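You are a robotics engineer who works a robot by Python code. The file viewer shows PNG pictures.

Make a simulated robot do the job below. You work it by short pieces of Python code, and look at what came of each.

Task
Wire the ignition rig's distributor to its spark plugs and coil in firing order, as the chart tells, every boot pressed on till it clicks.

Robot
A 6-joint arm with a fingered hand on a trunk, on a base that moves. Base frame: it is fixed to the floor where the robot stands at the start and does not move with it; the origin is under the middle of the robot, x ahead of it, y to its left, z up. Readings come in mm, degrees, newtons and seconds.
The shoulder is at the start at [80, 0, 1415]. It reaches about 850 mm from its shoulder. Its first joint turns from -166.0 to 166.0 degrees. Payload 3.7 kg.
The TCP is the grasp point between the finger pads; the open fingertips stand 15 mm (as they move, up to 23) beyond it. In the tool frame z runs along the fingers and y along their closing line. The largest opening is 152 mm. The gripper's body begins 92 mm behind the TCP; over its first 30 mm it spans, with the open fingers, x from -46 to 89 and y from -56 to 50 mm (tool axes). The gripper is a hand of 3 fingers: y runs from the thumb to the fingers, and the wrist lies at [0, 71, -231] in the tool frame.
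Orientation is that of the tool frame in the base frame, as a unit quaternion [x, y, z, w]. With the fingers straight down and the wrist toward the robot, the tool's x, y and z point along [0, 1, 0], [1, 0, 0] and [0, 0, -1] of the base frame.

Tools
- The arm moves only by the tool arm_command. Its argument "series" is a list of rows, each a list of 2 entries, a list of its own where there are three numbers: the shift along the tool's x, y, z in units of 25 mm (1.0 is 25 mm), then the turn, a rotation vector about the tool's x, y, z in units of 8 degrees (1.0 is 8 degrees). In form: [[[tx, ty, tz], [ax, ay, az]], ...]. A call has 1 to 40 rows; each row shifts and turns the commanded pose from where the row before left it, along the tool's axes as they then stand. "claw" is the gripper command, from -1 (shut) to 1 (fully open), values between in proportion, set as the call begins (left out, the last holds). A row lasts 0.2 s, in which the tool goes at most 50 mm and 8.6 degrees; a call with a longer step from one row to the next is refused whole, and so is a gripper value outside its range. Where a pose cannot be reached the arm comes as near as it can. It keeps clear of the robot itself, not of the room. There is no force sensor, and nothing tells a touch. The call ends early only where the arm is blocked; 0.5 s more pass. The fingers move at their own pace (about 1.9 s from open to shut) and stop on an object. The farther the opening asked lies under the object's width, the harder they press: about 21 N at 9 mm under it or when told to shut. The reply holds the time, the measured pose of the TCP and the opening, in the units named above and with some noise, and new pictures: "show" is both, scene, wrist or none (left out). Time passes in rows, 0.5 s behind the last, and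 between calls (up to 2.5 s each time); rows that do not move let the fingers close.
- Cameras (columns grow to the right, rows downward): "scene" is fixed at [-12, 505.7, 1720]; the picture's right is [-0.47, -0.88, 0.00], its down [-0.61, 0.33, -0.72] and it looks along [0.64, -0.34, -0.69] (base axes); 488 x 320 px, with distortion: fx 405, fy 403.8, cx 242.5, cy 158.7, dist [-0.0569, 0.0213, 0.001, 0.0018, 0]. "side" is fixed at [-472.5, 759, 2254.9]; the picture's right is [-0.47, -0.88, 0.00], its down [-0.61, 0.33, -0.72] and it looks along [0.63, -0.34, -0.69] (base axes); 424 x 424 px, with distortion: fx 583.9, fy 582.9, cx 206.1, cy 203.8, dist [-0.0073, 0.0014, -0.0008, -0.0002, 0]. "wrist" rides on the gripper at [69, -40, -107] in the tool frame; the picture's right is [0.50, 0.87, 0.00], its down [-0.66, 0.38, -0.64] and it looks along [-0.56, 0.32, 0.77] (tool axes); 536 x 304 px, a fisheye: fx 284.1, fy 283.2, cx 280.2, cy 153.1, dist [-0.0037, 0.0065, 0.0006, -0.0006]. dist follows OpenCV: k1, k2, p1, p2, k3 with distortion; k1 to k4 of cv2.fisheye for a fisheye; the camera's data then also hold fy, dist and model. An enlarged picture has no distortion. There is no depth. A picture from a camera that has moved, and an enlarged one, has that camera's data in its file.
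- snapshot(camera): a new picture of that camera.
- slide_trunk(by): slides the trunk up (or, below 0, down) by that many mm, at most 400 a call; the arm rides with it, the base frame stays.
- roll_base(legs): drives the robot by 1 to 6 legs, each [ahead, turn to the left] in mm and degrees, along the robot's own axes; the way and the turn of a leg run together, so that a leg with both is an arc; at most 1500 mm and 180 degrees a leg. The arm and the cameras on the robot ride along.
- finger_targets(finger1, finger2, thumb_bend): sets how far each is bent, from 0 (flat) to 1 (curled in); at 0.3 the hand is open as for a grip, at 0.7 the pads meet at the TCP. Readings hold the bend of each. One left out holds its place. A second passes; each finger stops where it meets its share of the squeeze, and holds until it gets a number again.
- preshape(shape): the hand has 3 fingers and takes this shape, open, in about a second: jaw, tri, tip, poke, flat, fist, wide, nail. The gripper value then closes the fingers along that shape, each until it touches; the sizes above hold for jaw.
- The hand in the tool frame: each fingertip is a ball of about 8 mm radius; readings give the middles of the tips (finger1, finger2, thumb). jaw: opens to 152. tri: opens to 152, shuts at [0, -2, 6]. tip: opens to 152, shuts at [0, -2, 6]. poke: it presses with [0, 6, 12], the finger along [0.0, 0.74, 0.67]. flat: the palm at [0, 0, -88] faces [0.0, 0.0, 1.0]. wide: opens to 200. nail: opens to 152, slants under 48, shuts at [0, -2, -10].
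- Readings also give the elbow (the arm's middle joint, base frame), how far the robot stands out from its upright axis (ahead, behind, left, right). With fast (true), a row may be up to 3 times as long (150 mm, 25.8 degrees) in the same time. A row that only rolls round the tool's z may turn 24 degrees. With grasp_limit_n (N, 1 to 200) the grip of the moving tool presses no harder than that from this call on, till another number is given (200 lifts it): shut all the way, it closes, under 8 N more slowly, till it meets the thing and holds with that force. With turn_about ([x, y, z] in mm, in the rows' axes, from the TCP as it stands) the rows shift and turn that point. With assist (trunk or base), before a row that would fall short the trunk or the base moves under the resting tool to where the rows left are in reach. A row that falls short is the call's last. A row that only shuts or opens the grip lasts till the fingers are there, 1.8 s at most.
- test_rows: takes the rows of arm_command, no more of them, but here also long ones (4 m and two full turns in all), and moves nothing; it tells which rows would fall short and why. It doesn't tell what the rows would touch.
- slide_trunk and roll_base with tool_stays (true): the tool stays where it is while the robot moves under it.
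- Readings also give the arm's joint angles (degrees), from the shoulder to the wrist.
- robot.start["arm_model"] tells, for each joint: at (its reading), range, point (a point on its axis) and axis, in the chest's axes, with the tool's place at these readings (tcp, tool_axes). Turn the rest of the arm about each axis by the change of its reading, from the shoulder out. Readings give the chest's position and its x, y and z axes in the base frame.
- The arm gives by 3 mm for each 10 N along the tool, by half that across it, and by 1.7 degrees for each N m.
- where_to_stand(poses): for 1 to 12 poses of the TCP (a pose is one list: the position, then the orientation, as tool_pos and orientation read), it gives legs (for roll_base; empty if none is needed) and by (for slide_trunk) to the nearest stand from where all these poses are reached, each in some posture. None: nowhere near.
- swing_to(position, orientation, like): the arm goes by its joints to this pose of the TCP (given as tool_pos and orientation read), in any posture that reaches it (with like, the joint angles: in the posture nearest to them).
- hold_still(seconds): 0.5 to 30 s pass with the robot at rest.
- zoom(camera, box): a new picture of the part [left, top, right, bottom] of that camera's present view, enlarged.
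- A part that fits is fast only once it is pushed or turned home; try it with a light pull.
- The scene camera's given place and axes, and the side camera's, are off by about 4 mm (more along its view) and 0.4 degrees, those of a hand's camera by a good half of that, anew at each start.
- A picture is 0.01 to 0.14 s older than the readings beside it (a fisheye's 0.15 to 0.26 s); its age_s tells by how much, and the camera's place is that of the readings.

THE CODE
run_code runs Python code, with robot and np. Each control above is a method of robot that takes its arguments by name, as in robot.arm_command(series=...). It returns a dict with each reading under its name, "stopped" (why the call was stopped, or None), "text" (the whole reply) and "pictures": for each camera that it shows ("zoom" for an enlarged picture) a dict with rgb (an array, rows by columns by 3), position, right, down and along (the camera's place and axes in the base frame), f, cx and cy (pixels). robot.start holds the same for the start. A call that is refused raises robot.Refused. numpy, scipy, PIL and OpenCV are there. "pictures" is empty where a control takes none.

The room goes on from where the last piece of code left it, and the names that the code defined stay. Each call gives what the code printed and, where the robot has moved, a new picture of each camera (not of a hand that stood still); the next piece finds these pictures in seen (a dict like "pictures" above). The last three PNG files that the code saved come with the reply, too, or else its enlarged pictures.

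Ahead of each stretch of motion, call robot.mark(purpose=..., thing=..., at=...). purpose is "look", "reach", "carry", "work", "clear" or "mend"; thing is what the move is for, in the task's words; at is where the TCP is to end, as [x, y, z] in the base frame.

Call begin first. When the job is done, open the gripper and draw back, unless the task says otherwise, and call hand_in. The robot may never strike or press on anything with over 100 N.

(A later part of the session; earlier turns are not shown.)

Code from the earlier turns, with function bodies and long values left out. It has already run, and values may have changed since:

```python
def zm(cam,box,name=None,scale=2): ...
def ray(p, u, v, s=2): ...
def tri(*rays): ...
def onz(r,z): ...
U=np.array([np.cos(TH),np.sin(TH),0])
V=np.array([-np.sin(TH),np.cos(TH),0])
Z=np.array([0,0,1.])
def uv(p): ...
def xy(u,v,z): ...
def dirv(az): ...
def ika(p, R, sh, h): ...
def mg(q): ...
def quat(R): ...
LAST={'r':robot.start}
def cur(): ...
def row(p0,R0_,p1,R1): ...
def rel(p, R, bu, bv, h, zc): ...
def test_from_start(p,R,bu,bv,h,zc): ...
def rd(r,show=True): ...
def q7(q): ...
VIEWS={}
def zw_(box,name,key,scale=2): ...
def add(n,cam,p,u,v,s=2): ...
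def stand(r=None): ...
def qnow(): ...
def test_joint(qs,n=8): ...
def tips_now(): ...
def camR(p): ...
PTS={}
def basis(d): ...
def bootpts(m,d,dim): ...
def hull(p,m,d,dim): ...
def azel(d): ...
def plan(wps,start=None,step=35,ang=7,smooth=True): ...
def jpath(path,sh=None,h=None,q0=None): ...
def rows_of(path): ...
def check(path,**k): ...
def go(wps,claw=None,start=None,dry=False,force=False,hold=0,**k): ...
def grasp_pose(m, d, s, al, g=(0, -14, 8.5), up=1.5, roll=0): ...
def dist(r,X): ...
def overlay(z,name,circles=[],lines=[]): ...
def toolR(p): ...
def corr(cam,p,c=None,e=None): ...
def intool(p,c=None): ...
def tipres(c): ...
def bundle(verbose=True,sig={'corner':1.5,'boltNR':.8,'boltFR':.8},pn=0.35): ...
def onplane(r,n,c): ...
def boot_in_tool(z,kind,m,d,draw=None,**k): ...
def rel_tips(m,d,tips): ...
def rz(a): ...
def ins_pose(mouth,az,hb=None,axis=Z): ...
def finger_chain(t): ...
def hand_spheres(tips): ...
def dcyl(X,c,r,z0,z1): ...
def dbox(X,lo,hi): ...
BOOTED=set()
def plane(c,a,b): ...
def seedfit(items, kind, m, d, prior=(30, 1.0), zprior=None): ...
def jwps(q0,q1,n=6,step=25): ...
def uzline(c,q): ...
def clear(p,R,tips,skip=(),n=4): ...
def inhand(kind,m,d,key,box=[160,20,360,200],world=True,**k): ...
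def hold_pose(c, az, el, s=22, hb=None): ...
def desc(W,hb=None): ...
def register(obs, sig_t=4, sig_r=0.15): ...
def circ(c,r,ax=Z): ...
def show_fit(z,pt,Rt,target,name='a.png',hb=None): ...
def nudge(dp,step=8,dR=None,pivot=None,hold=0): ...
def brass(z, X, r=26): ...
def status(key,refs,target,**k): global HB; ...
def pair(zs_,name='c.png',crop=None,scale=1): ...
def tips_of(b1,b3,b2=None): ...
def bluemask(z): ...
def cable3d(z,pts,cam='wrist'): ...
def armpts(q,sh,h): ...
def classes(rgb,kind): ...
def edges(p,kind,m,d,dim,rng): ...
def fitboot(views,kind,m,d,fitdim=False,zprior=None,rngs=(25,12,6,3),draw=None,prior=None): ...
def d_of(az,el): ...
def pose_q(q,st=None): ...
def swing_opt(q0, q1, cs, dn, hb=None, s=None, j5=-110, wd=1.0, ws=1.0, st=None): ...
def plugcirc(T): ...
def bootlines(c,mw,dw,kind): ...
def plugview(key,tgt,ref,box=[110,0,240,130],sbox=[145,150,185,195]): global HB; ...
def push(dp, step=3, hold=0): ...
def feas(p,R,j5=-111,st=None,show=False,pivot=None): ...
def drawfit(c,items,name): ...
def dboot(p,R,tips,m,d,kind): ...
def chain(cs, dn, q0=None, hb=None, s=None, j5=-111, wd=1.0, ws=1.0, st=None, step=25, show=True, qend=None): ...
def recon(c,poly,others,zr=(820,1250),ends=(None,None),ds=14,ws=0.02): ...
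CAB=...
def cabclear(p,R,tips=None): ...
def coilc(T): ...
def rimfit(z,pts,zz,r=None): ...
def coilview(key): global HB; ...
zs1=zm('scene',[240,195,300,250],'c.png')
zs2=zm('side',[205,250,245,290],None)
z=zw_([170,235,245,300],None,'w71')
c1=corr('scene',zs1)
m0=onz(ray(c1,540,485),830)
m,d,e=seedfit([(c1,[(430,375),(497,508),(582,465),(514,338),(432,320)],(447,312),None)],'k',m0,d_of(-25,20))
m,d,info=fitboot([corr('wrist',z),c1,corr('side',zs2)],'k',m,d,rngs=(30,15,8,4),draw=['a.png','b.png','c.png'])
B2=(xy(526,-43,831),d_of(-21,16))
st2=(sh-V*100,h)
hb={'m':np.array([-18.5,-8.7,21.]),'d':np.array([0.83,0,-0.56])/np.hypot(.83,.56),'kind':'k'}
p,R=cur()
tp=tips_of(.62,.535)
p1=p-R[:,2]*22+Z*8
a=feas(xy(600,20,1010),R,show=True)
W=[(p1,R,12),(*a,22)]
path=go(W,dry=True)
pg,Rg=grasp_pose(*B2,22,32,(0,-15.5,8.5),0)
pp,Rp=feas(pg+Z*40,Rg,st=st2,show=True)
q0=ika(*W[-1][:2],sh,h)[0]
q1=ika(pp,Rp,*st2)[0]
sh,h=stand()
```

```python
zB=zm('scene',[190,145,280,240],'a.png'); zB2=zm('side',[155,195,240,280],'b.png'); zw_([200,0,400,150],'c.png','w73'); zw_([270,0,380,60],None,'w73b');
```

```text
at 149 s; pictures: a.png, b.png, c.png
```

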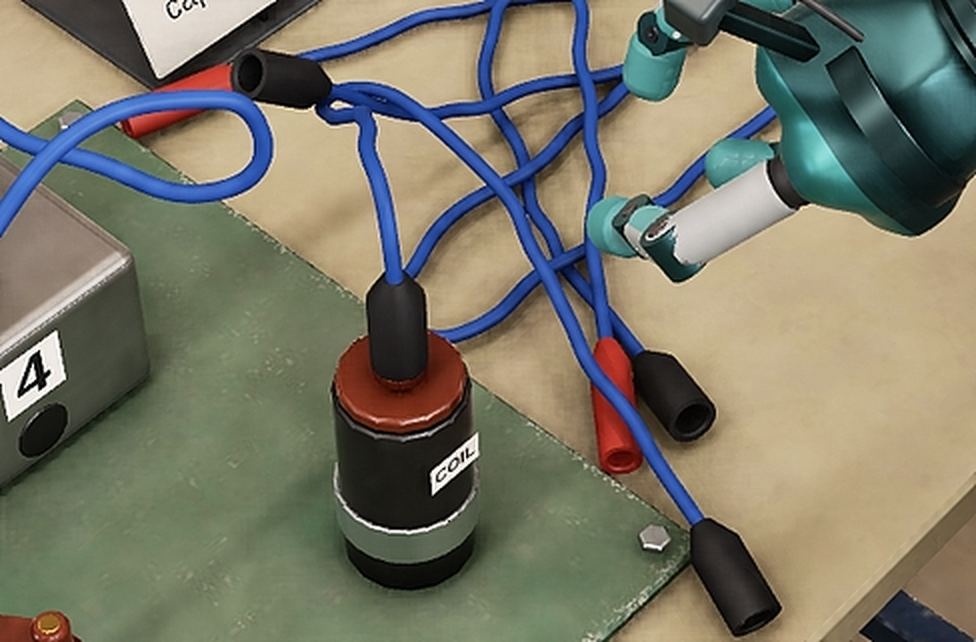

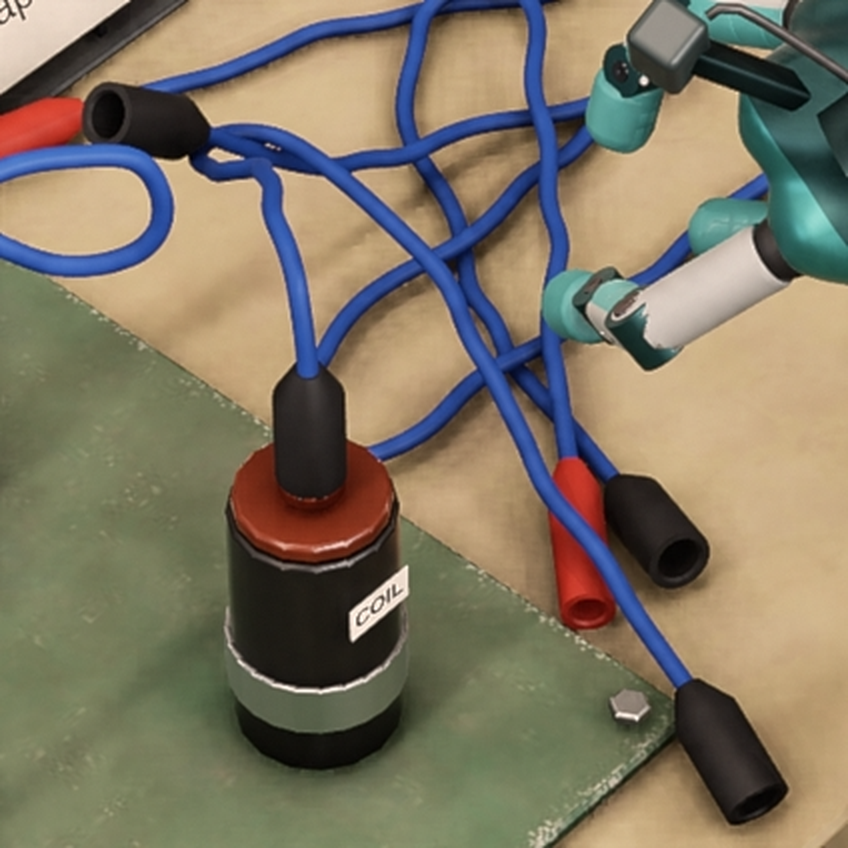

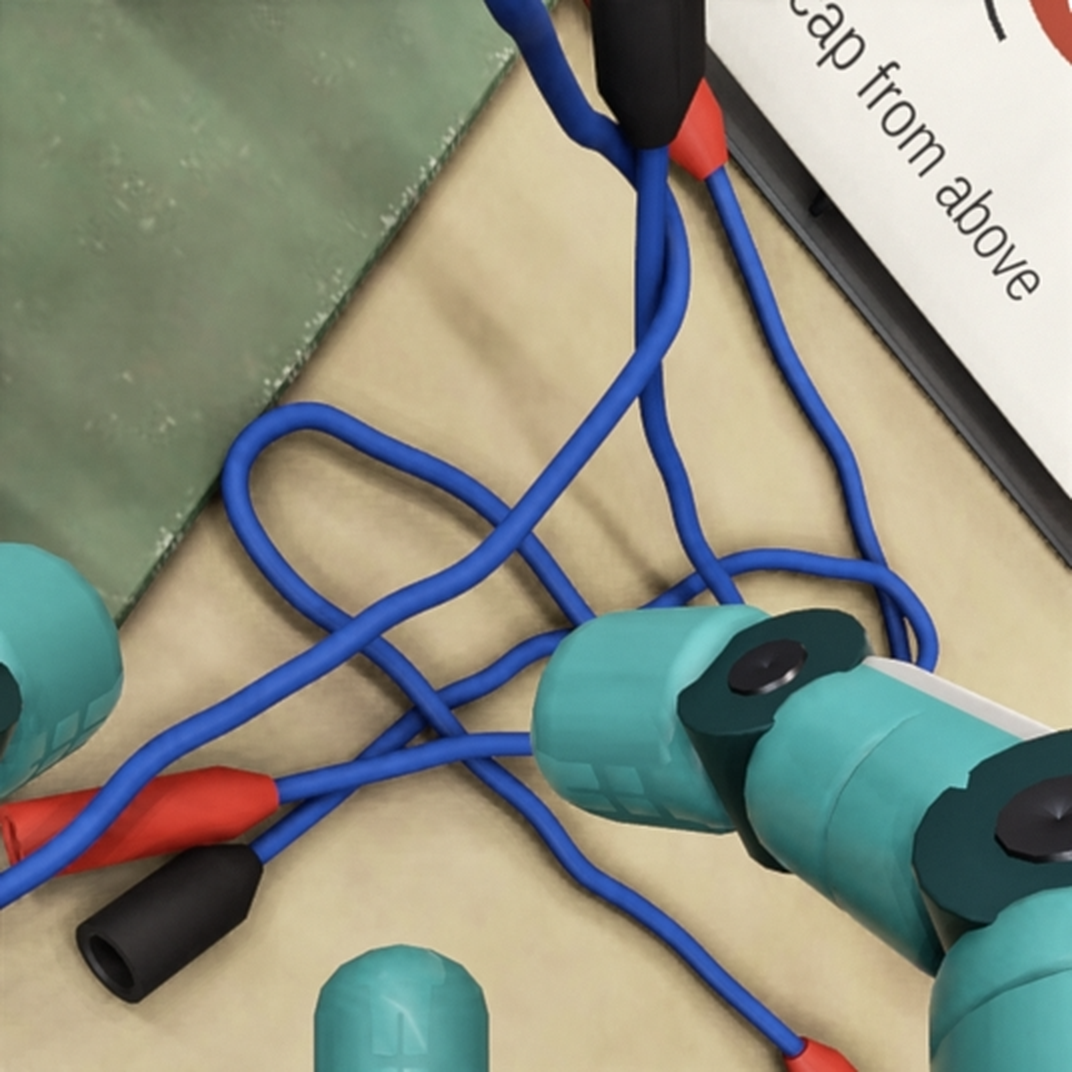

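```python
cB=corr('scene',zB); c72=corr('wrist',VIEWS['w72']); c73=corr('wrist',VIEWS['w73'])
CAB['b']=recon(cB,[(394,275),(385,205),(368,152),(366,115),(335,116),(322,106),(345,90),(390,93),(430,120),(480,168),(520,212),(548,275),(590,365),(630,412),(660,462),(700,520)],[(c72,0.7),(c73,1),(corr('side',zB2),0.7)],ends=(986,843),ws=0.01)
print(uv(CAB['b'][::3]).round())
print('a_black neck',uv(tri(ray(cB,330,90),ray(c73,652,148))[0]),'mouth',uv(tri(ray(cB,248,70),ray(c72,645,265))[0]))
print('hook',uv(tri(ray(cB,340,100),ray(c73,652,195))[0]),'cross2',uv(tri(ray(cB,415,108),ray(c73,650,360))[0]))
pg,Rg=grasp_pose(*B2,22,32,(0,-15.5,8.5),0); pp,Rp=feas(pg+Z*38,Rg,show=True)
W=jwps(qnow(),ika(pp,Rp,sh,h)[0],5,30)
path=go(W,dry=True); print([(list(clear(a,b,LAST['r']['fingertips'],n=1).items())[0],cabclear(a,b)['b']) for a,b in path])
```

```text
length 505
[[ 654.   20.  986.]
 [ 662.   14.  998.]
 [ 673.    6. 1006.]
 [ 693.   -7. 1004.]
 [ 739.  -46.  964.]
 [ 791.  -75.  915.]
 [ 801. -101.  900.]
 [ 791. -115.  892.]
 [ 774. -119.  886.]
 [ 756. -120.  880.]
 [ 738. -119.  874.]
 [ 720. -117.  868.]
 [ 702. -109.  864.]
 [ 686. -102.  858.]
 [ 669.  -95.  852.]
 [ 653.  -88.  846.]
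 [ 634.  -83.  844.]
 [ 618.  -81.  838.]
 [ 602.  -75.  833.]
 [ 581.  -65.  838.]]
a_black neck [807.2 -91.2 904.3] mouth [816.7 -54.6 935.1]
hook [810.6 -99.4 891.5] cross2 [ 787.8 -123.3  882.6]
feas [ 103.  -10.  114.   44. -107.  118.] turned 0.0 z (159.0, -74.0)
rows 11 nan 0 min [ 104.  -28.  114.   44. -107.   48.] max [ 122.  -10.  143.   55. -102.  118.] end [ 104.  -10.  114.   44. -107.  118.] maxstep 7.0
[(('coil', 68.1), 73), (('coil', 66.6), 74), (('can', 61.3), 76), (('can', 56.1), 81), (('can', 54.3), 83), (('can', 54.8), 71), (('can', 56.6), 62), (('can', 55.6), 55), (('can', 52.4), 47), (('can', 47.9), 40), (('can', 43.9), 33), (('can', 41.2), 29)]
at 149 s; pictures: scene, wrist, side
```

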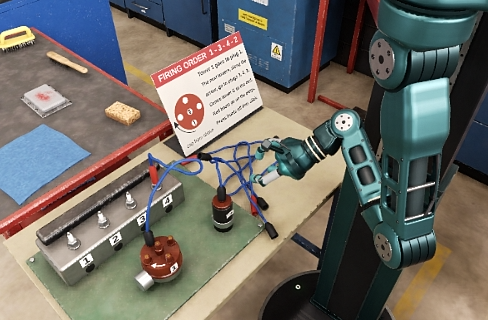

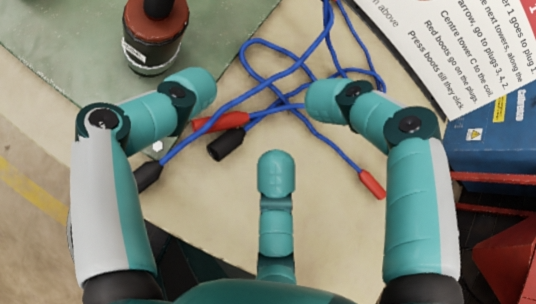

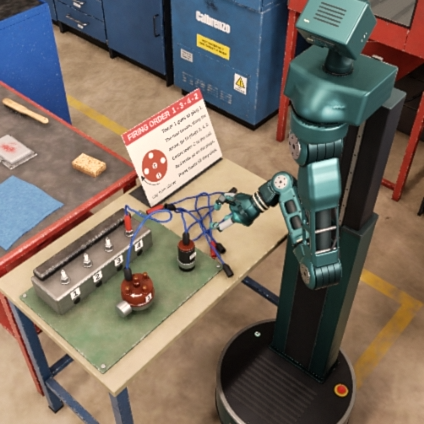

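```python
go(W)
rd(robot.finger_targets(finger1=0.688,finger2=0.688,thumb_bend=0.53))
z=zw_([180,0,360,180],None,'w74')
m,d,info=fitboot([corr('wrist',z)],'k',*B2,rngs=(40,25,12,6,3),draw=['a.png'],prior=(6,0.3))
print(uv(m),azel(d),info)
```

```text
rows 11 nan 0 min [ 104.  -28.  114.   44. -107.   48.] max [ 122.  -10.  143.   55. -102.  118.] end [ 104.  -10.  114.   44. -107.  118.] maxstep 7.0
t 151.9 stop None pos [532.9, 122.2, 883.1] uv [543.  -63.6 883.1] q [103.6, -9.2, 0.0, 114.4, 44.2, -107.3, 118.3] bend [0.61, 0.61, 0.53] tips [[21.3, 12.8, 6.8], [-21.8, 12.8, 5.6], [0.2, -41.5, 6.1]] w 42.9 chest [386.6, -57.2, 1413.2] base [383.8, -56.4, 111.6]
   err uv [0.98, 2.25, 0.17] rot(tool) [-0.32, -0.21, 0.03]
t 152.7 stop None pos [532.6, 122.0, 883.2] uv [542.7 -63.7 883.2] q [103.7, -9.3, 0.0, 114.5, 44.2, -107.2, 118.1] bend [0.68, 0.68, 0.53] tips [[11.5, 6.0, 6.0], [-11.6, 6.0, 5.6], [0.2, -41.5, 6.1]] w 33.3 chest [385.6, -57.2, 1412.3] base [383.8, -56.4, 111.6]
[519.2 -42.2 827.2] (-19.6, 13.2) {'n': [(122, 0)], 'med': 0.11, 'dim': array([11.2, 34.3, 46.5,  4.8])}
at 153 s; pictures: scene, wrist, side, a.png
```

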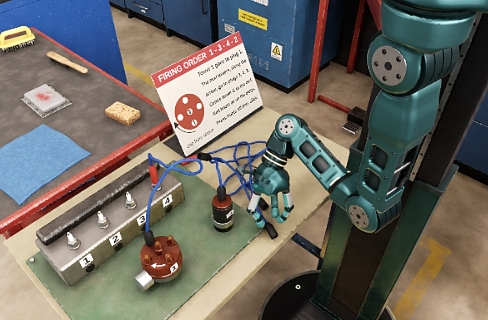

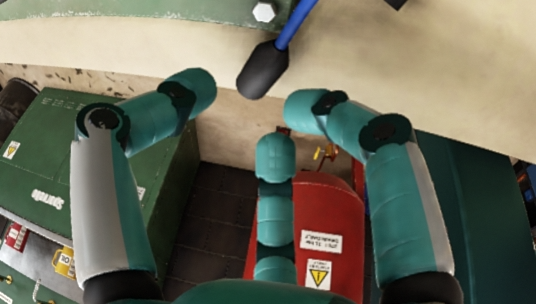

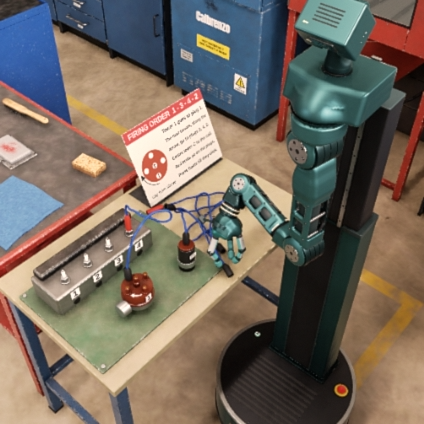

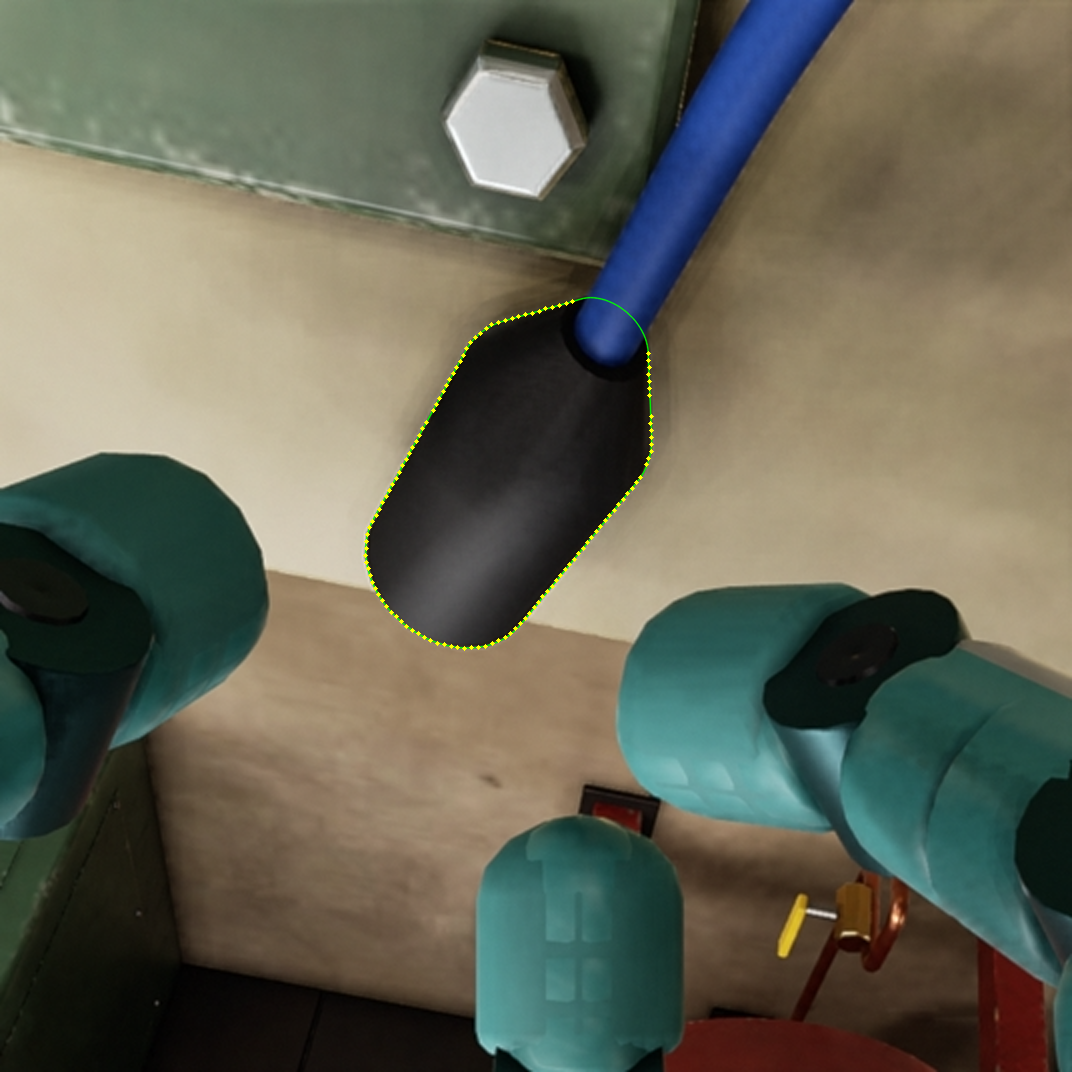

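```python
B2=(m+Z*1+U*0.8,d)
pg,Rg=grasp_pose(*B2,22,31,(0,-15.5,10),0); print(uv(pg),clear(pg,Rg,LAST['r']['fingertips']))
a=pg-Rg[:,2]*14+Rg[:,1]*2
go([(a,Rg,14),(pg,Rg,7)])
mt,dt=inhand('k',*B2,'w75',rngs=(14,8,5,3))
```

```text
[537.9 -65.  842.7] {'table': 6.5, 'board': 8.6, 'can': 32.8, 'coil': 50.5}
rows 4 nan 0 min [ 104.   -9.  105.   43. -107.  111.] max [ 105.   -9.  114.   44. -103.  118.] end [ 104.   -9.  105.   43. -103.  111.] maxstep 4.0
t 154.0 stop None pos [527.4, 121.3, 840.4] uv [537.5 -62.6 840.4] q [104.2, -9.3, 0.0, 104.6, 43.3, -102.4, 110.8] bend [0.68, 0.68, 0.53] tips [[11.5, 6.0, 6.0], [-11.6, 6.0, 5.6], [0.2, -41.5, 6.1]] w 33.2 chest [385.7, -57.2, 1412.3] base [383.8, -56.4, 111.6]
   err uv [-0.33, 2.38, -2.34] rot(tool) [0.24, 0.08, 0.01]
tool mouth [-18.7 -14.   19.1] dir [0.856, -0.004, -0.518] lean 31.2 yaw -0.3 [(114, 6)] 0.13 | world [520.  -41.4 828. ] (-19.5, 13.5)
tips (station, distance, depth) [[32.6, 20.6, 4.5], [13.0, 21.6, -7.8], [23.0, 27.4, -1.3]]
at 154 s; pictures: scene, wrist, side, a.png
```

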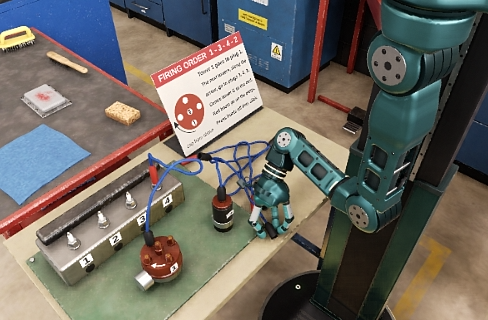

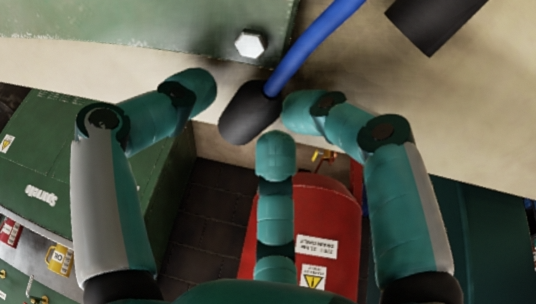

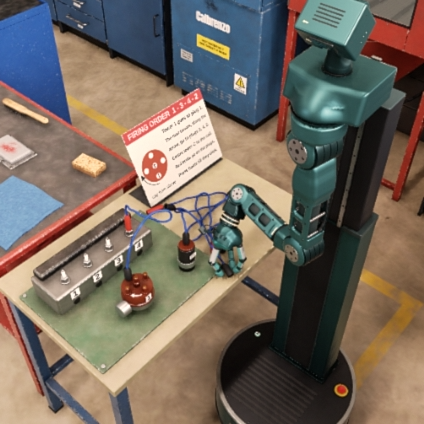

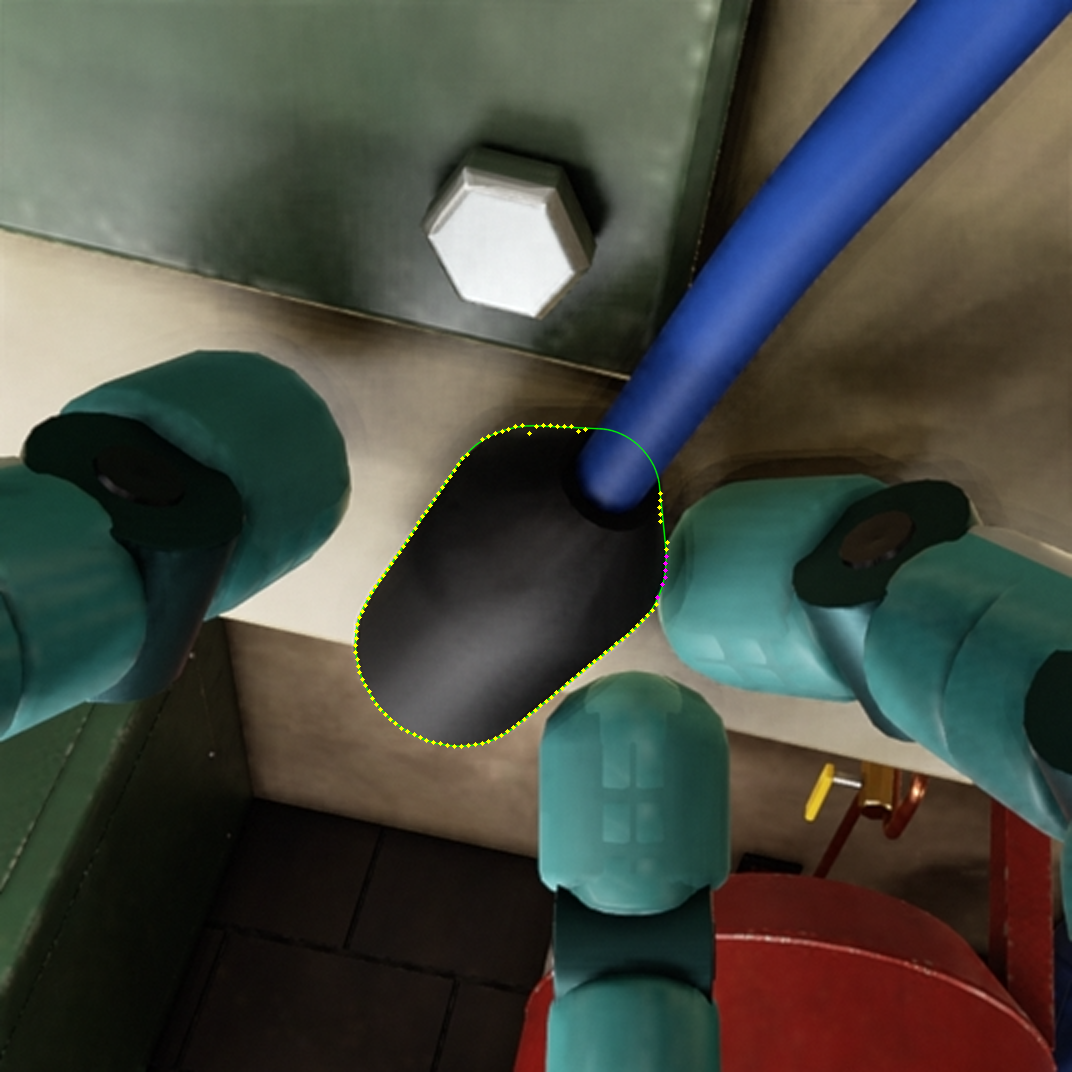

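```python
p,R=cur(); push(-R[:,2]*1.8,step=4)
mt,dt=inhand('k',mt+[0,0,1.8],dt,'w76',world=False,rngs=(8,5,3)); print('axis z at x=0',mt[2]-mt[0]*dt[2]/dt[0])
```

```text
rows 1 nan 0 min [ 104.   -9.  105.   43. -103.  111.] max [ 104.   -9.  105.   43. -103.  112.] end [ 104.   -9.  105.   43. -103.  112.] maxstep 0.0
t 154.5 stop None pos [528.3, 119.1, 842.2] uv [537.6 -65.  842.2] q [104.3, -9.2, 0.0, 104.9, 43.4, -102.8, 111.0] bend [0.68, 0.68, 0.53] tips [[11.5, 6.0, 6.0], [-11.6, 6.0, 5.6], [0.2, -41.5, 6.1]] w 33.2 chest [385.6, -57.2, 1412.3] base [383.8, -56.4, 111.6]
   err uv [-0.74, 0.19, -2.26] rot(tool) [0.24, 0.08, 0.01]
tool mouth [-18.8 -14.   19. ] dir [0.856, -0.004, -0.517] lean 31.1 yaw -0.3 [(110, 6)] 0.13 | world [520.1 -43.8 829.8] (-19.4, 13.4)
tips (station, distance, depth) [[32.6, 20.7, 4.5], [13.0, 21.5, -7.8], [23.0, 27.4, -1.3]]
axis z at x=0 7.698972141385079
at 155 s; pictures: scene, wrist, side, a.png
```

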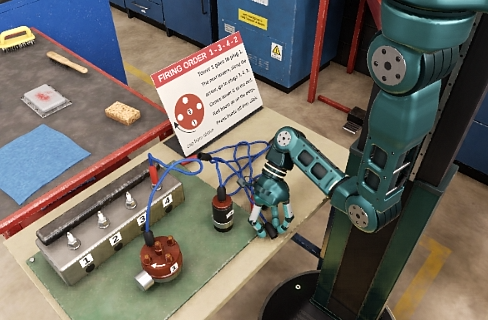

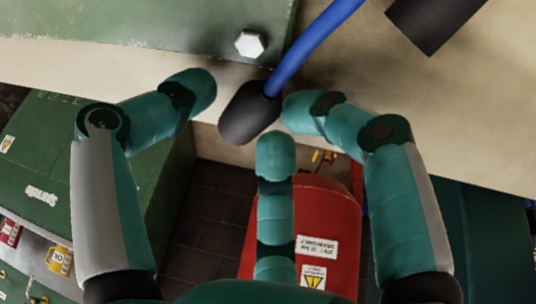

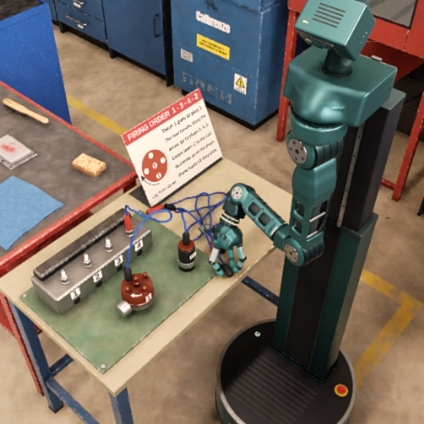

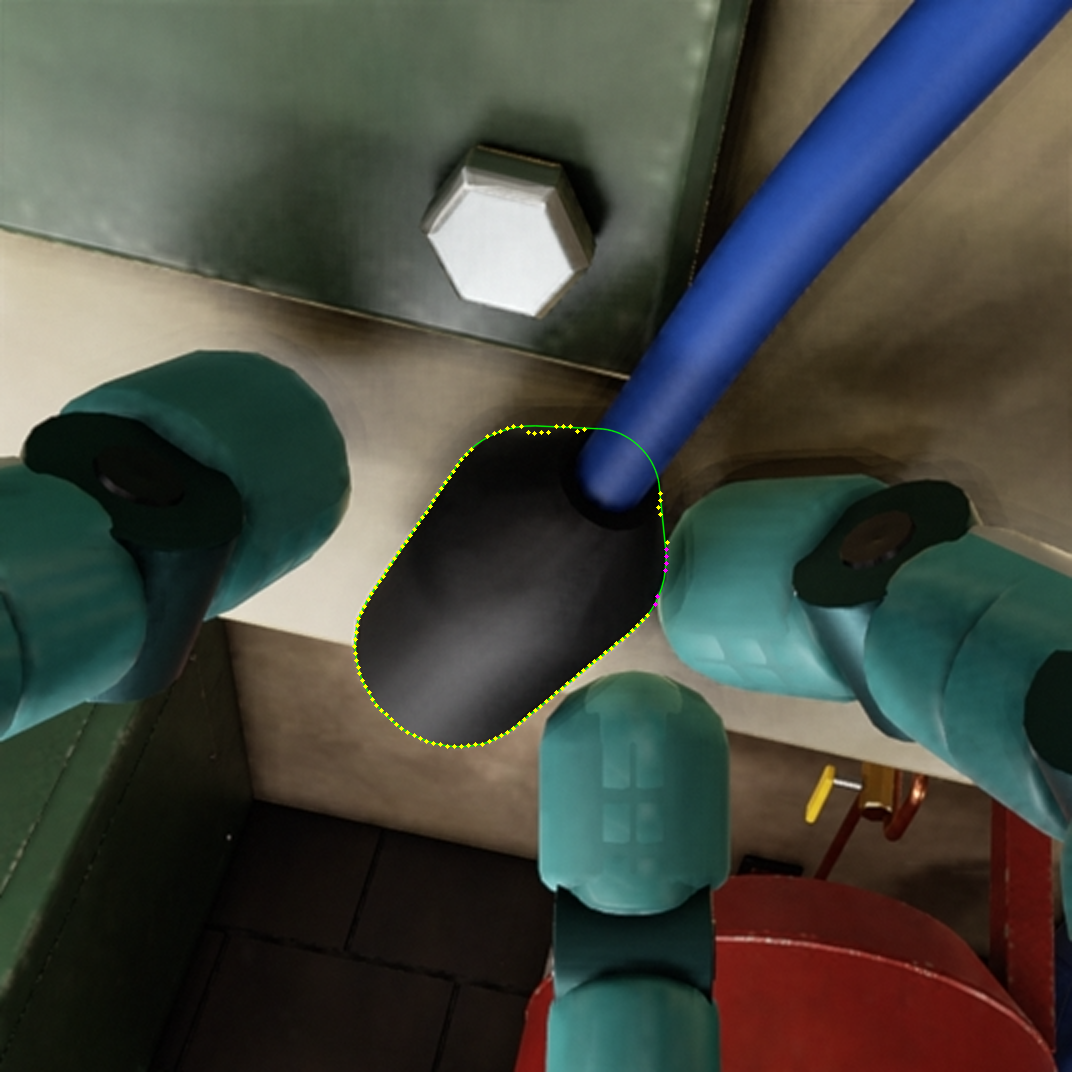

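```python
p,R=cur(); push(-R[:,2]*2.3,step=4)
mt,dt=inhand('k',mt+[0,0,1.8],dt,'w77',world=False,rngs=(8,5,3)); zc=mt[2]-mt[0]*dt[2]/dt[0]; print('axis z at x=0',zc)
if 8.8<zc<11.5:
    rd(robot.finger_targets(thumb_bend=0.74))
    mt2,dt2=inhand('k',np.array([mt[0],-8.7,mt[2]]),dt,'w78',world=False,rngs=(14,10,6,3)); HB={'m':mt2,'d':dt2,'kind':'k'}
```

```text
rows 1 nan 0 min [ 104.   -9.  105.   43. -104.  112.] max [ 104.   -9.  106.   43. -103.  112.] end [ 104.   -9.  106.   43. -104.  112.] maxstep 0.0
t 155.1 stop None pos [530.8, 117.8, 844.9] uv [539.6 -67.1 844.9] q [104.5, -9.0, 0.0, 105.3, 43.5, -103.2, 111.3] bend [0.68, 0.68, 0.53] tips [[11.5, 6.0, 6.0], [-11.6, 6.0, 5.6], [0.2, -41.5, 6.1]] w 33.2 chest [385.7, -57.2, 1412.3] base [383.8, -56.4, 111.6]
   err uv [0.53, -1.63, -1.75] rot(tool) [0.24, 0.08, 0.01]
tool mouth [-19.7 -15.   22.3] dir [0.858, -0.003, -0.513] lean 30.9 yaw -0.2 [(110, 0)] 0.12 | world [520.5 -44.3 829.8] (-19.5, 13.1)
tips (station, distance, depth) [[35.1, 21.2, 2.1], [15.5, 23.4, -10.1], [25.5, 26.6, -3.7]]
axis z at x=0 10.473842198156511
t 156.3 stop None pos [530.8, 117.9, 844.9] uv [539.6 -67.  844.9] q [104.5, -9.0, 0.0, 105.3, 43.5, -103.3, 111.3] bend [0.67, 0.67, 0.65] tips [[12.6, 6.7, 6.6], [-11.2, 6.5, 6.7], [0.5, -24.9, 10.0]] w 19.0 chest [385.7, -57.2, 1412.3] base [383.8, -56.4, 111.6]
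tool mouth [-21.   -8.   23.7] dir [0.872, -0.018, -0.49] lean 29.3 yaw -1.2 [(58, 22)] 0.22 | world [516.6 -50.2 828.7] (-18.6, 11.6)
tips (station, distance, depth) [[37.4, 15.4, 1.6], [16.6, 17.9, -10.0], [25.8, 16.5, -1.4]]
at 156 s; pictures: scene, wrist, side, a.png
```

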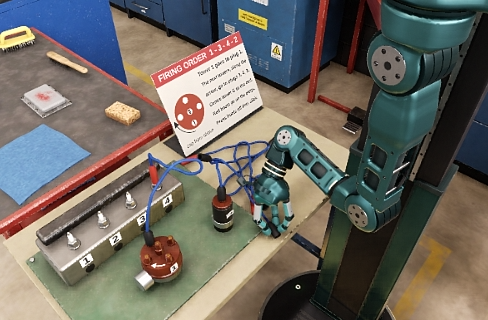

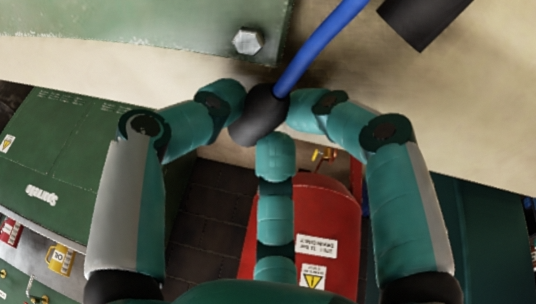

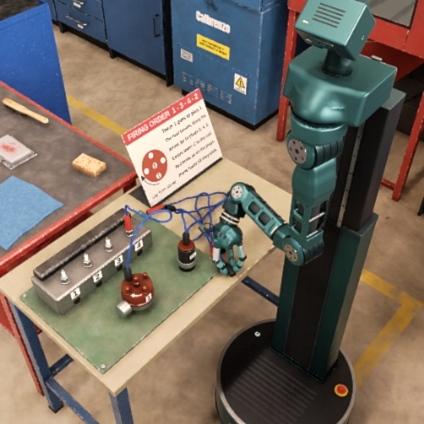

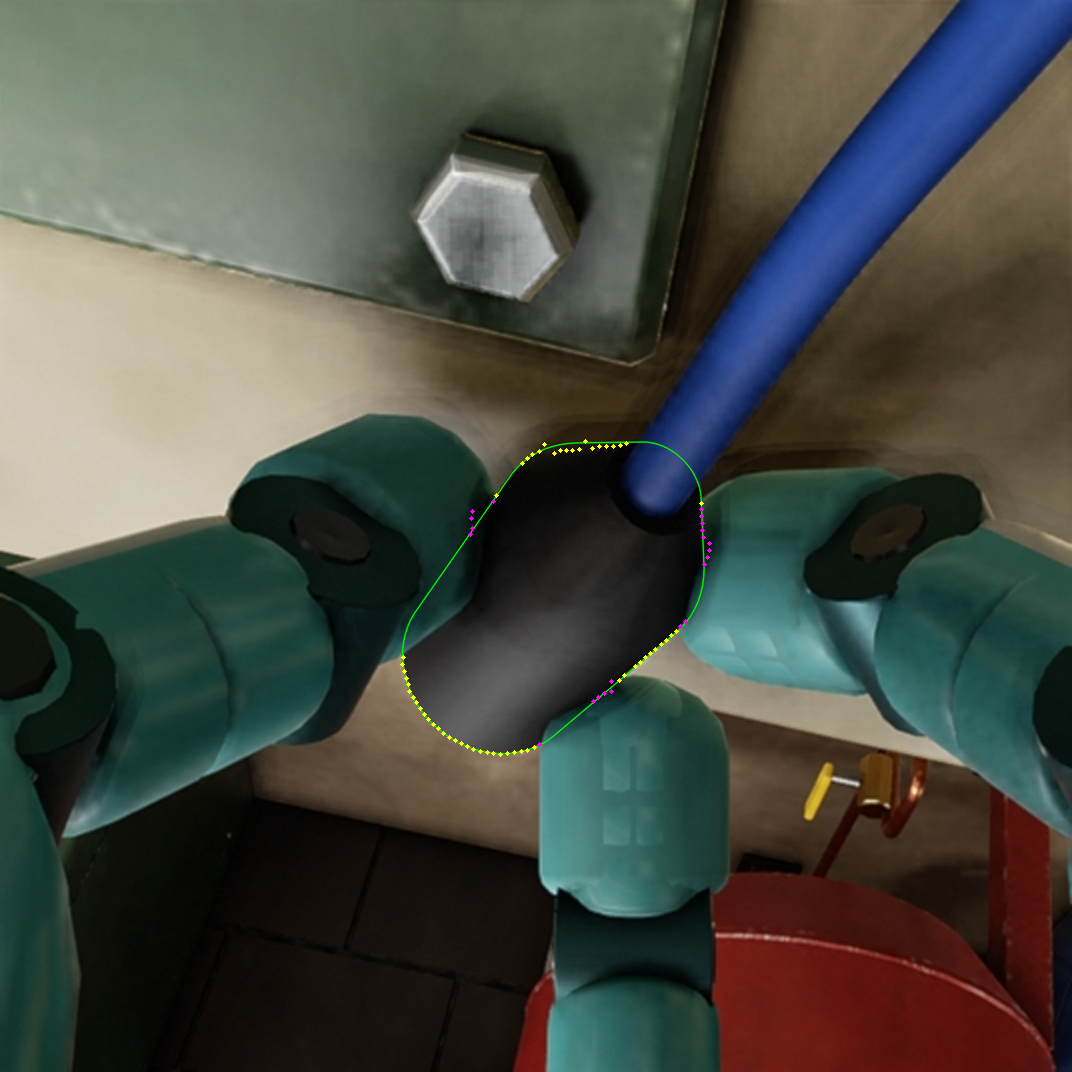

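```python
Hk=xy(800,-112,888)
cs=[xy(552,-62,890),xy(575,-80,960),xy(625,-115,1040),xy(695,-150,1115),xy(760,-170,1170),xy(780,-150,1235)]
dn=[]
for c in cs:
    v=Hk-c; v/=np.linalg.norm(v); dn.append(v); print(round(np.linalg.norm(Hk-c)),azel(v),end='; ')
print()
dn[0]=d_of(-15,3)
W,Q=chain(cs,dn,qend=np.array([105,45,50,90,-100,165.])); print([cabclear(a,b) for a,b,_ in W])
```

```text
253 (-11.4, -0.5); 238 (-8.1, -17.6); 232 (1.0, -41.0); 253 (19.9, -63.8); 291 (55.4, -76.0); 350 (62.2, -82.9); 
[ 111.   -5.  111.   51. -111.  124.] [552. -62. 890.] (-26.9, 6.6) z (142.9, -66.9) wrist [ 593. -190. 1107.] [('can', 44.4)]
[ 126.    3.  105.   69. -114.  146.] [577. -78. 959.] (-45.8, -12.6) z (118.6, -46.4) wrist [ 600. -277. 1118.] [('can', 76.7)]
[ 131.   21.   65.   92. -116.  159.] [ 629. -110. 1040.] (-40.9, -47.3) z (115.2, -9.5) wrist [ 665. -363. 1056.] [('coil', 123.1)]
[ 127.   24.   28.  134. -105.  162.] [ 695. -149. 1116.] (37.8, -67.9) z (93.9, 43.8) wrist [ 632. -309.  927.] [('table', 52.8)]
[ 124.   35.   22.  136. -100.  165.] [ 760. -170. 1170.] (41.1, -68.0) z (94.8, 44.3) wrist [ 699. -331.  980.] [('chart', 99.9)]
[ 121.   46.   22.  130. -104.  166.] [ 780. -150. 1235.] (18.8, -64.4) z (109.7, 32.5) wrist [ 778. -347. 1071.] [('chart', 61.3)]
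[{'e': 138, 'b': 40}, {'e': 145, 'b': 85}, {'e': 152, 'b': 104}, {'e': 176, 'b': 102}, {'e': 209, 'b': 155}, {'e': 233, 'b': 220}]
at 156 s; pictures: none, as the robot has not moved
```

```python
cs=[xy(552,-62,890),xy(582,-62,965),xy(640,-65,1050),xy(715,-70,1125),xy(785,-75,1185)]
dn=[d_of(-18,3),d_of(-28,-14),d_of(-38,-32),d_of(-48,-48),d_of(-58,-58)]
W,Q=chain(cs,dn,qend=np.array([105,45,50,90,-100,165.])); print([cabclear(a,b) for a,b,_ in W])
path=go(W,dry=True)
```

```text
[ 114.   -5.  109.   54. -111.  123.] [552. -62. 890.] (-28.7, 5.1) z (136.2, -64.8) wrist [ 590. -203. 1100.] [('can', 46.9)]
[ 125.    1.  105.   74. -112.  143.] [583. -61. 965.] (-43.2, -11.6) z (113.4, -45.3) wrist [ 596. -270. 1113.] [('can', 66.1)]
[ 125.   14.   91.   91. -109.  158.] [ 640.  -65. 1050.] (-41.8, -28.9) z (110.2, -25.5) wrist [ 656. -310. 1121.] [('chart', 89.0)]
[125.  17.  82. 104. -92. 165.] [ 715.  -70. 1125.] (-45.6, -45.5) z (96.7, -5.0) wrist [ 675. -322. 1107.] [('chart', 130.5)]
[121.  18.  82. 114. -72. 165.] [ 785.  -75. 1185.] (-46.1, -55.4) z (83.5, 9.2) wrist [ 691. -300. 1107.] [('chart', 92.1)]
[{'e': 145, 'b': 40}, {'e': 129, 'b': 73}, {'e': 105, 'b': 70}, {'e': 121, 'b': 110}, {'e': 161, 'b': 162}]
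rows 18 nan 0 min [ 105.   -9.   82.   43. -113.  111.] max [126.  18. 109. 114. -72. 166.] end [121.  18.  82. 114. -72. 165.] maxstep 6.0
at 156 s; pictures: scene, wrist, side
```

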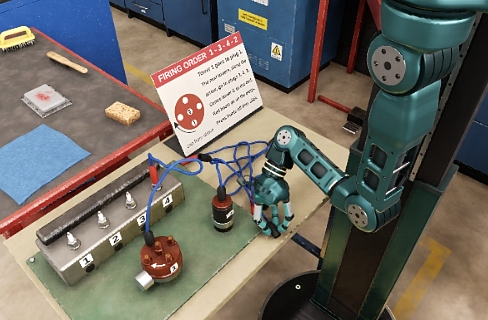

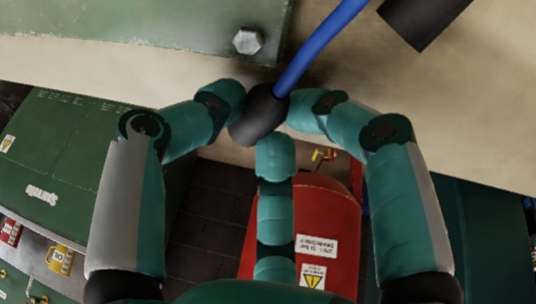

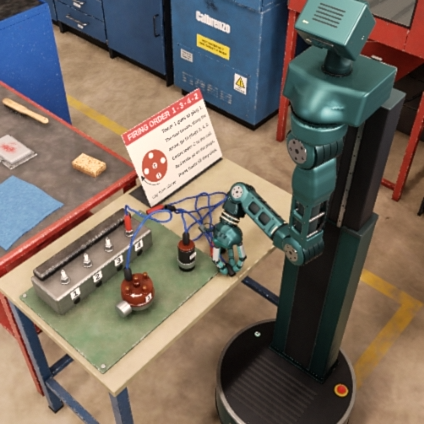

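```python
robot.mark(purpose='carry',thing='coil lead, second black boot: free it from the pile and take it to centre tower C',at=W[-1][0].round().tolist())
go([(a,b,20) for a,b,_ in W],ang=6)
zm('scene',[160,70,310,230],'b.png'); zm('side',[135,140,255,270],'c.png')
mt2,dt2=inhand('k',HB['m'],HB['d'],'w79',world=False,rngs=(10,6,3))
```

```text
rows 22 nan 0 min [ 105.   -9.   82.   43. -113.  111.] max [126.  18. 109. 114. -72. 166.] end [121.  18.  82. 114. -72. 165.] maxstep 5.0
t 161.2 stop None pos [759.0, 178.2, 1179.0] uv [ 774.8  -86.7 1179. ] q [121.6, 17.3, 0.0, 82.8, 113.7, -72.0, 165.6] bend [0.68, 0.67, 0.65] tips [[11.1, 6.2, 5.4], [-12.6, 6.3, 5.3], [0.5, -24.9, 10.0]] w 18.7 chest [386.1, -57.1, 1412.3] base [383.8, -56.4, 111.6]
   err uv [-2.53, -0.61, 1.82] rot(tool) [-0.06, 0.14, -0.09]
tool mouth [-23.4  -7.8  20.6] dir [0.912, -0.028, -0.408] lean 24.1 yaw -1.8 [(28, 23)] 0.93 | world [ 772.1  -69.8 1206.1] (-37.3, -57.0)
tips (station, distance, depth) [[37.3, 15.0, 0.2], [15.7, 17.4, -9.6], [26.6, 16.4, 0.1]]
at 161 s; pictures: scene, wrist, side, b.png, c.png, a.png
```

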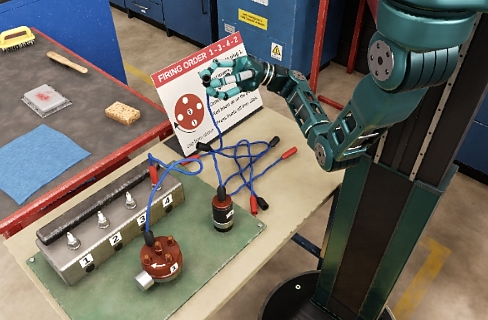

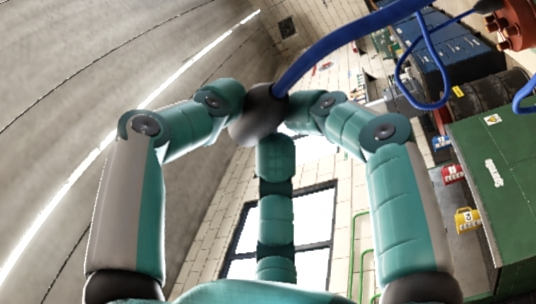

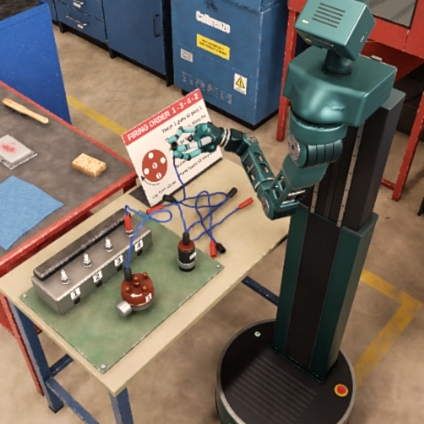

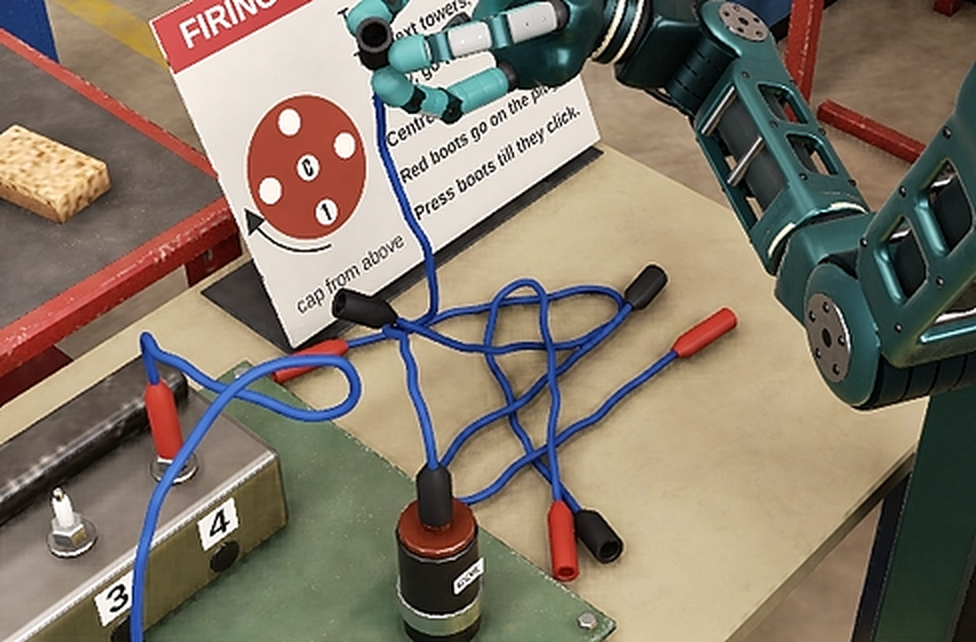

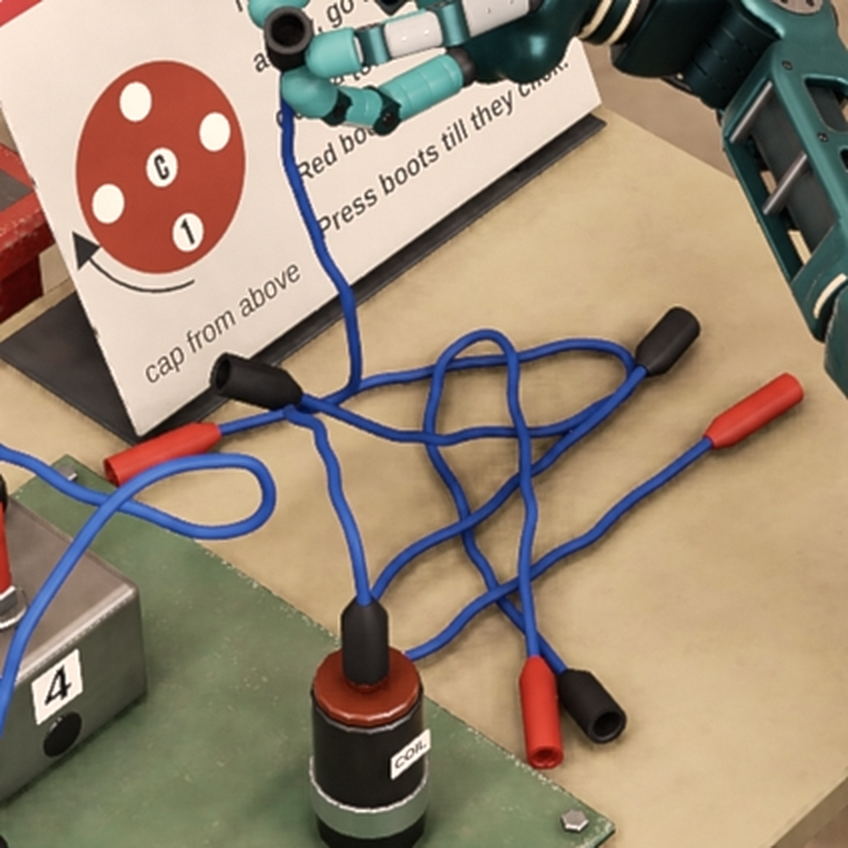

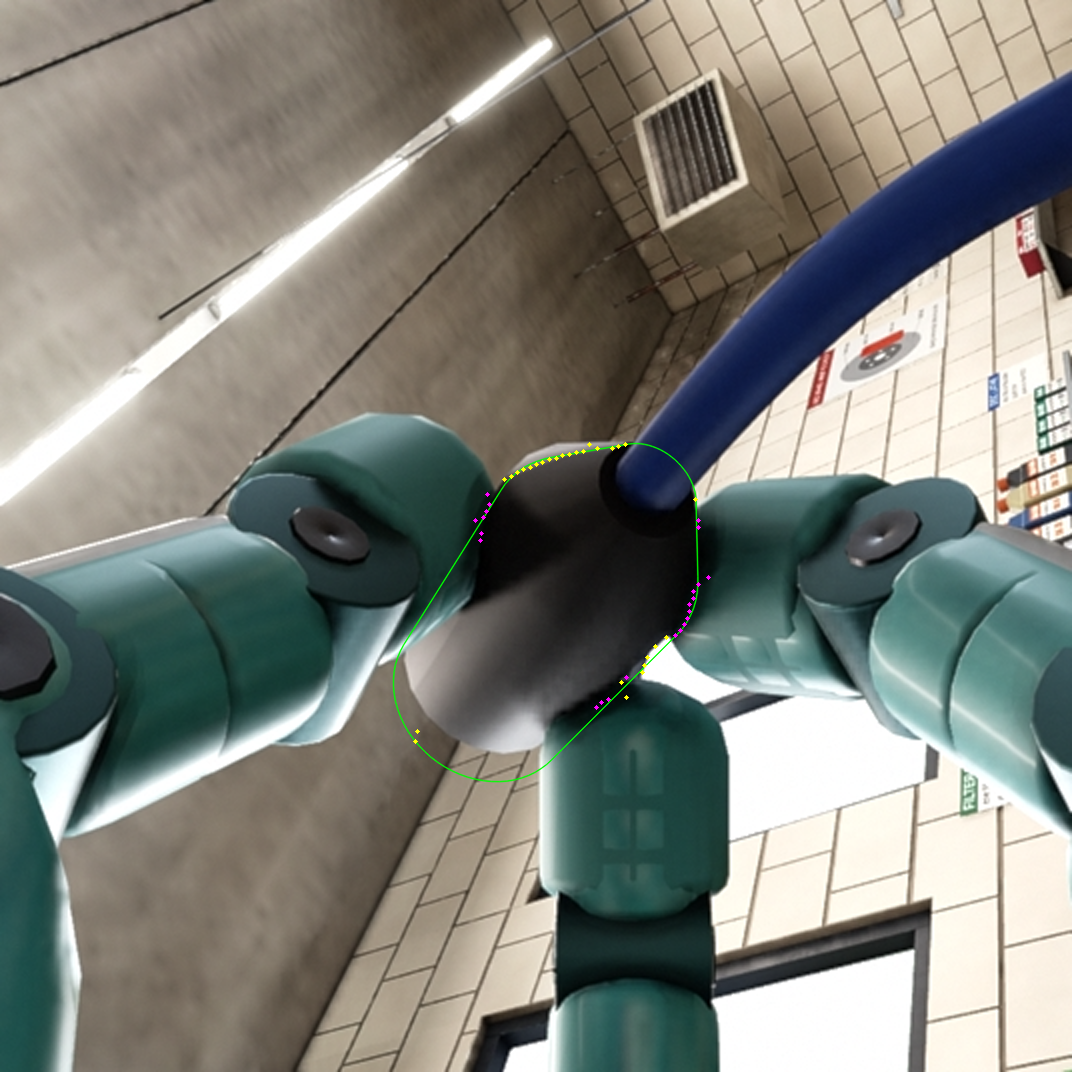

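```python
cs=[xy(825,-45,1205),xy(850,0,1230),xy(850,45,1265)]
dn=[d_of(-60,-58),d_of(-72,-58),d_of(-85,-58)]
W,Q=chain(cs,dn); print([cabclear(a,b) for a,b,_ in W])
go([(a,b,18) for a,b,_ in W],ang=6)
zm('scene',[140,50,310,230],'b.png'); zm('side',[115,120,255,270],'c.png');
```

```text
[114.  12.  94. 110. -50. 165.] [ 825.  -45. 1205.] (-59.4, -57.6) z (69.9, 10.7) wrist [ 680. -239. 1123.] [('chart', 85.8)]
[102.   8. 104. 105. -28. 164.] [ 850.   -0. 1230.] (-68.8, -57.8) z (59.4, 11.3) wrist [ 673. -164. 1145.] [('chart', 87.2)]
[ 89.   5. 113.  98.  -8. 162.] [ 850.   45. 1265.] (-73.0, -57.9) z (51.1, 13.7) wrist [ 654.  -89. 1168.] [('chart', 49.0)]
[{'e': 164, 'b': 175}, {'e': 159, 'b': 153}, {'e': 117, 'b': 128}]
rows 10 nan 0 min [ 89.   5.  83.  99. -72. 161.] max [122.  17. 113. 114.  -8. 166.] end [ 89.   5. 113.  99.  -8. 161.] maxstep 7.0
t 163.8 stop None pos [775.2, 321.8, 1255.8] uv [ 838.2   43.1 1255.8] q [88.9, 5.3, 0.0, 112.4, 102.6, -7.2, 157.5] bend [0.68, 0.67, 0.65] tips [[11.1, 6.2, 5.4], [-12.6, 6.3, 5.3], [0.5, -24.9, 10.0]] w 18.6 chest [385.4, -56.8, 1412.3] base [383.8, -56.4, 111.6]
   err uv [0.25, 2.87, -0.52] rot(tool) [-0.06, -0.21, 0.18]
at 164 s; pictures: scene, wrist, side, b.png, c.png
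```

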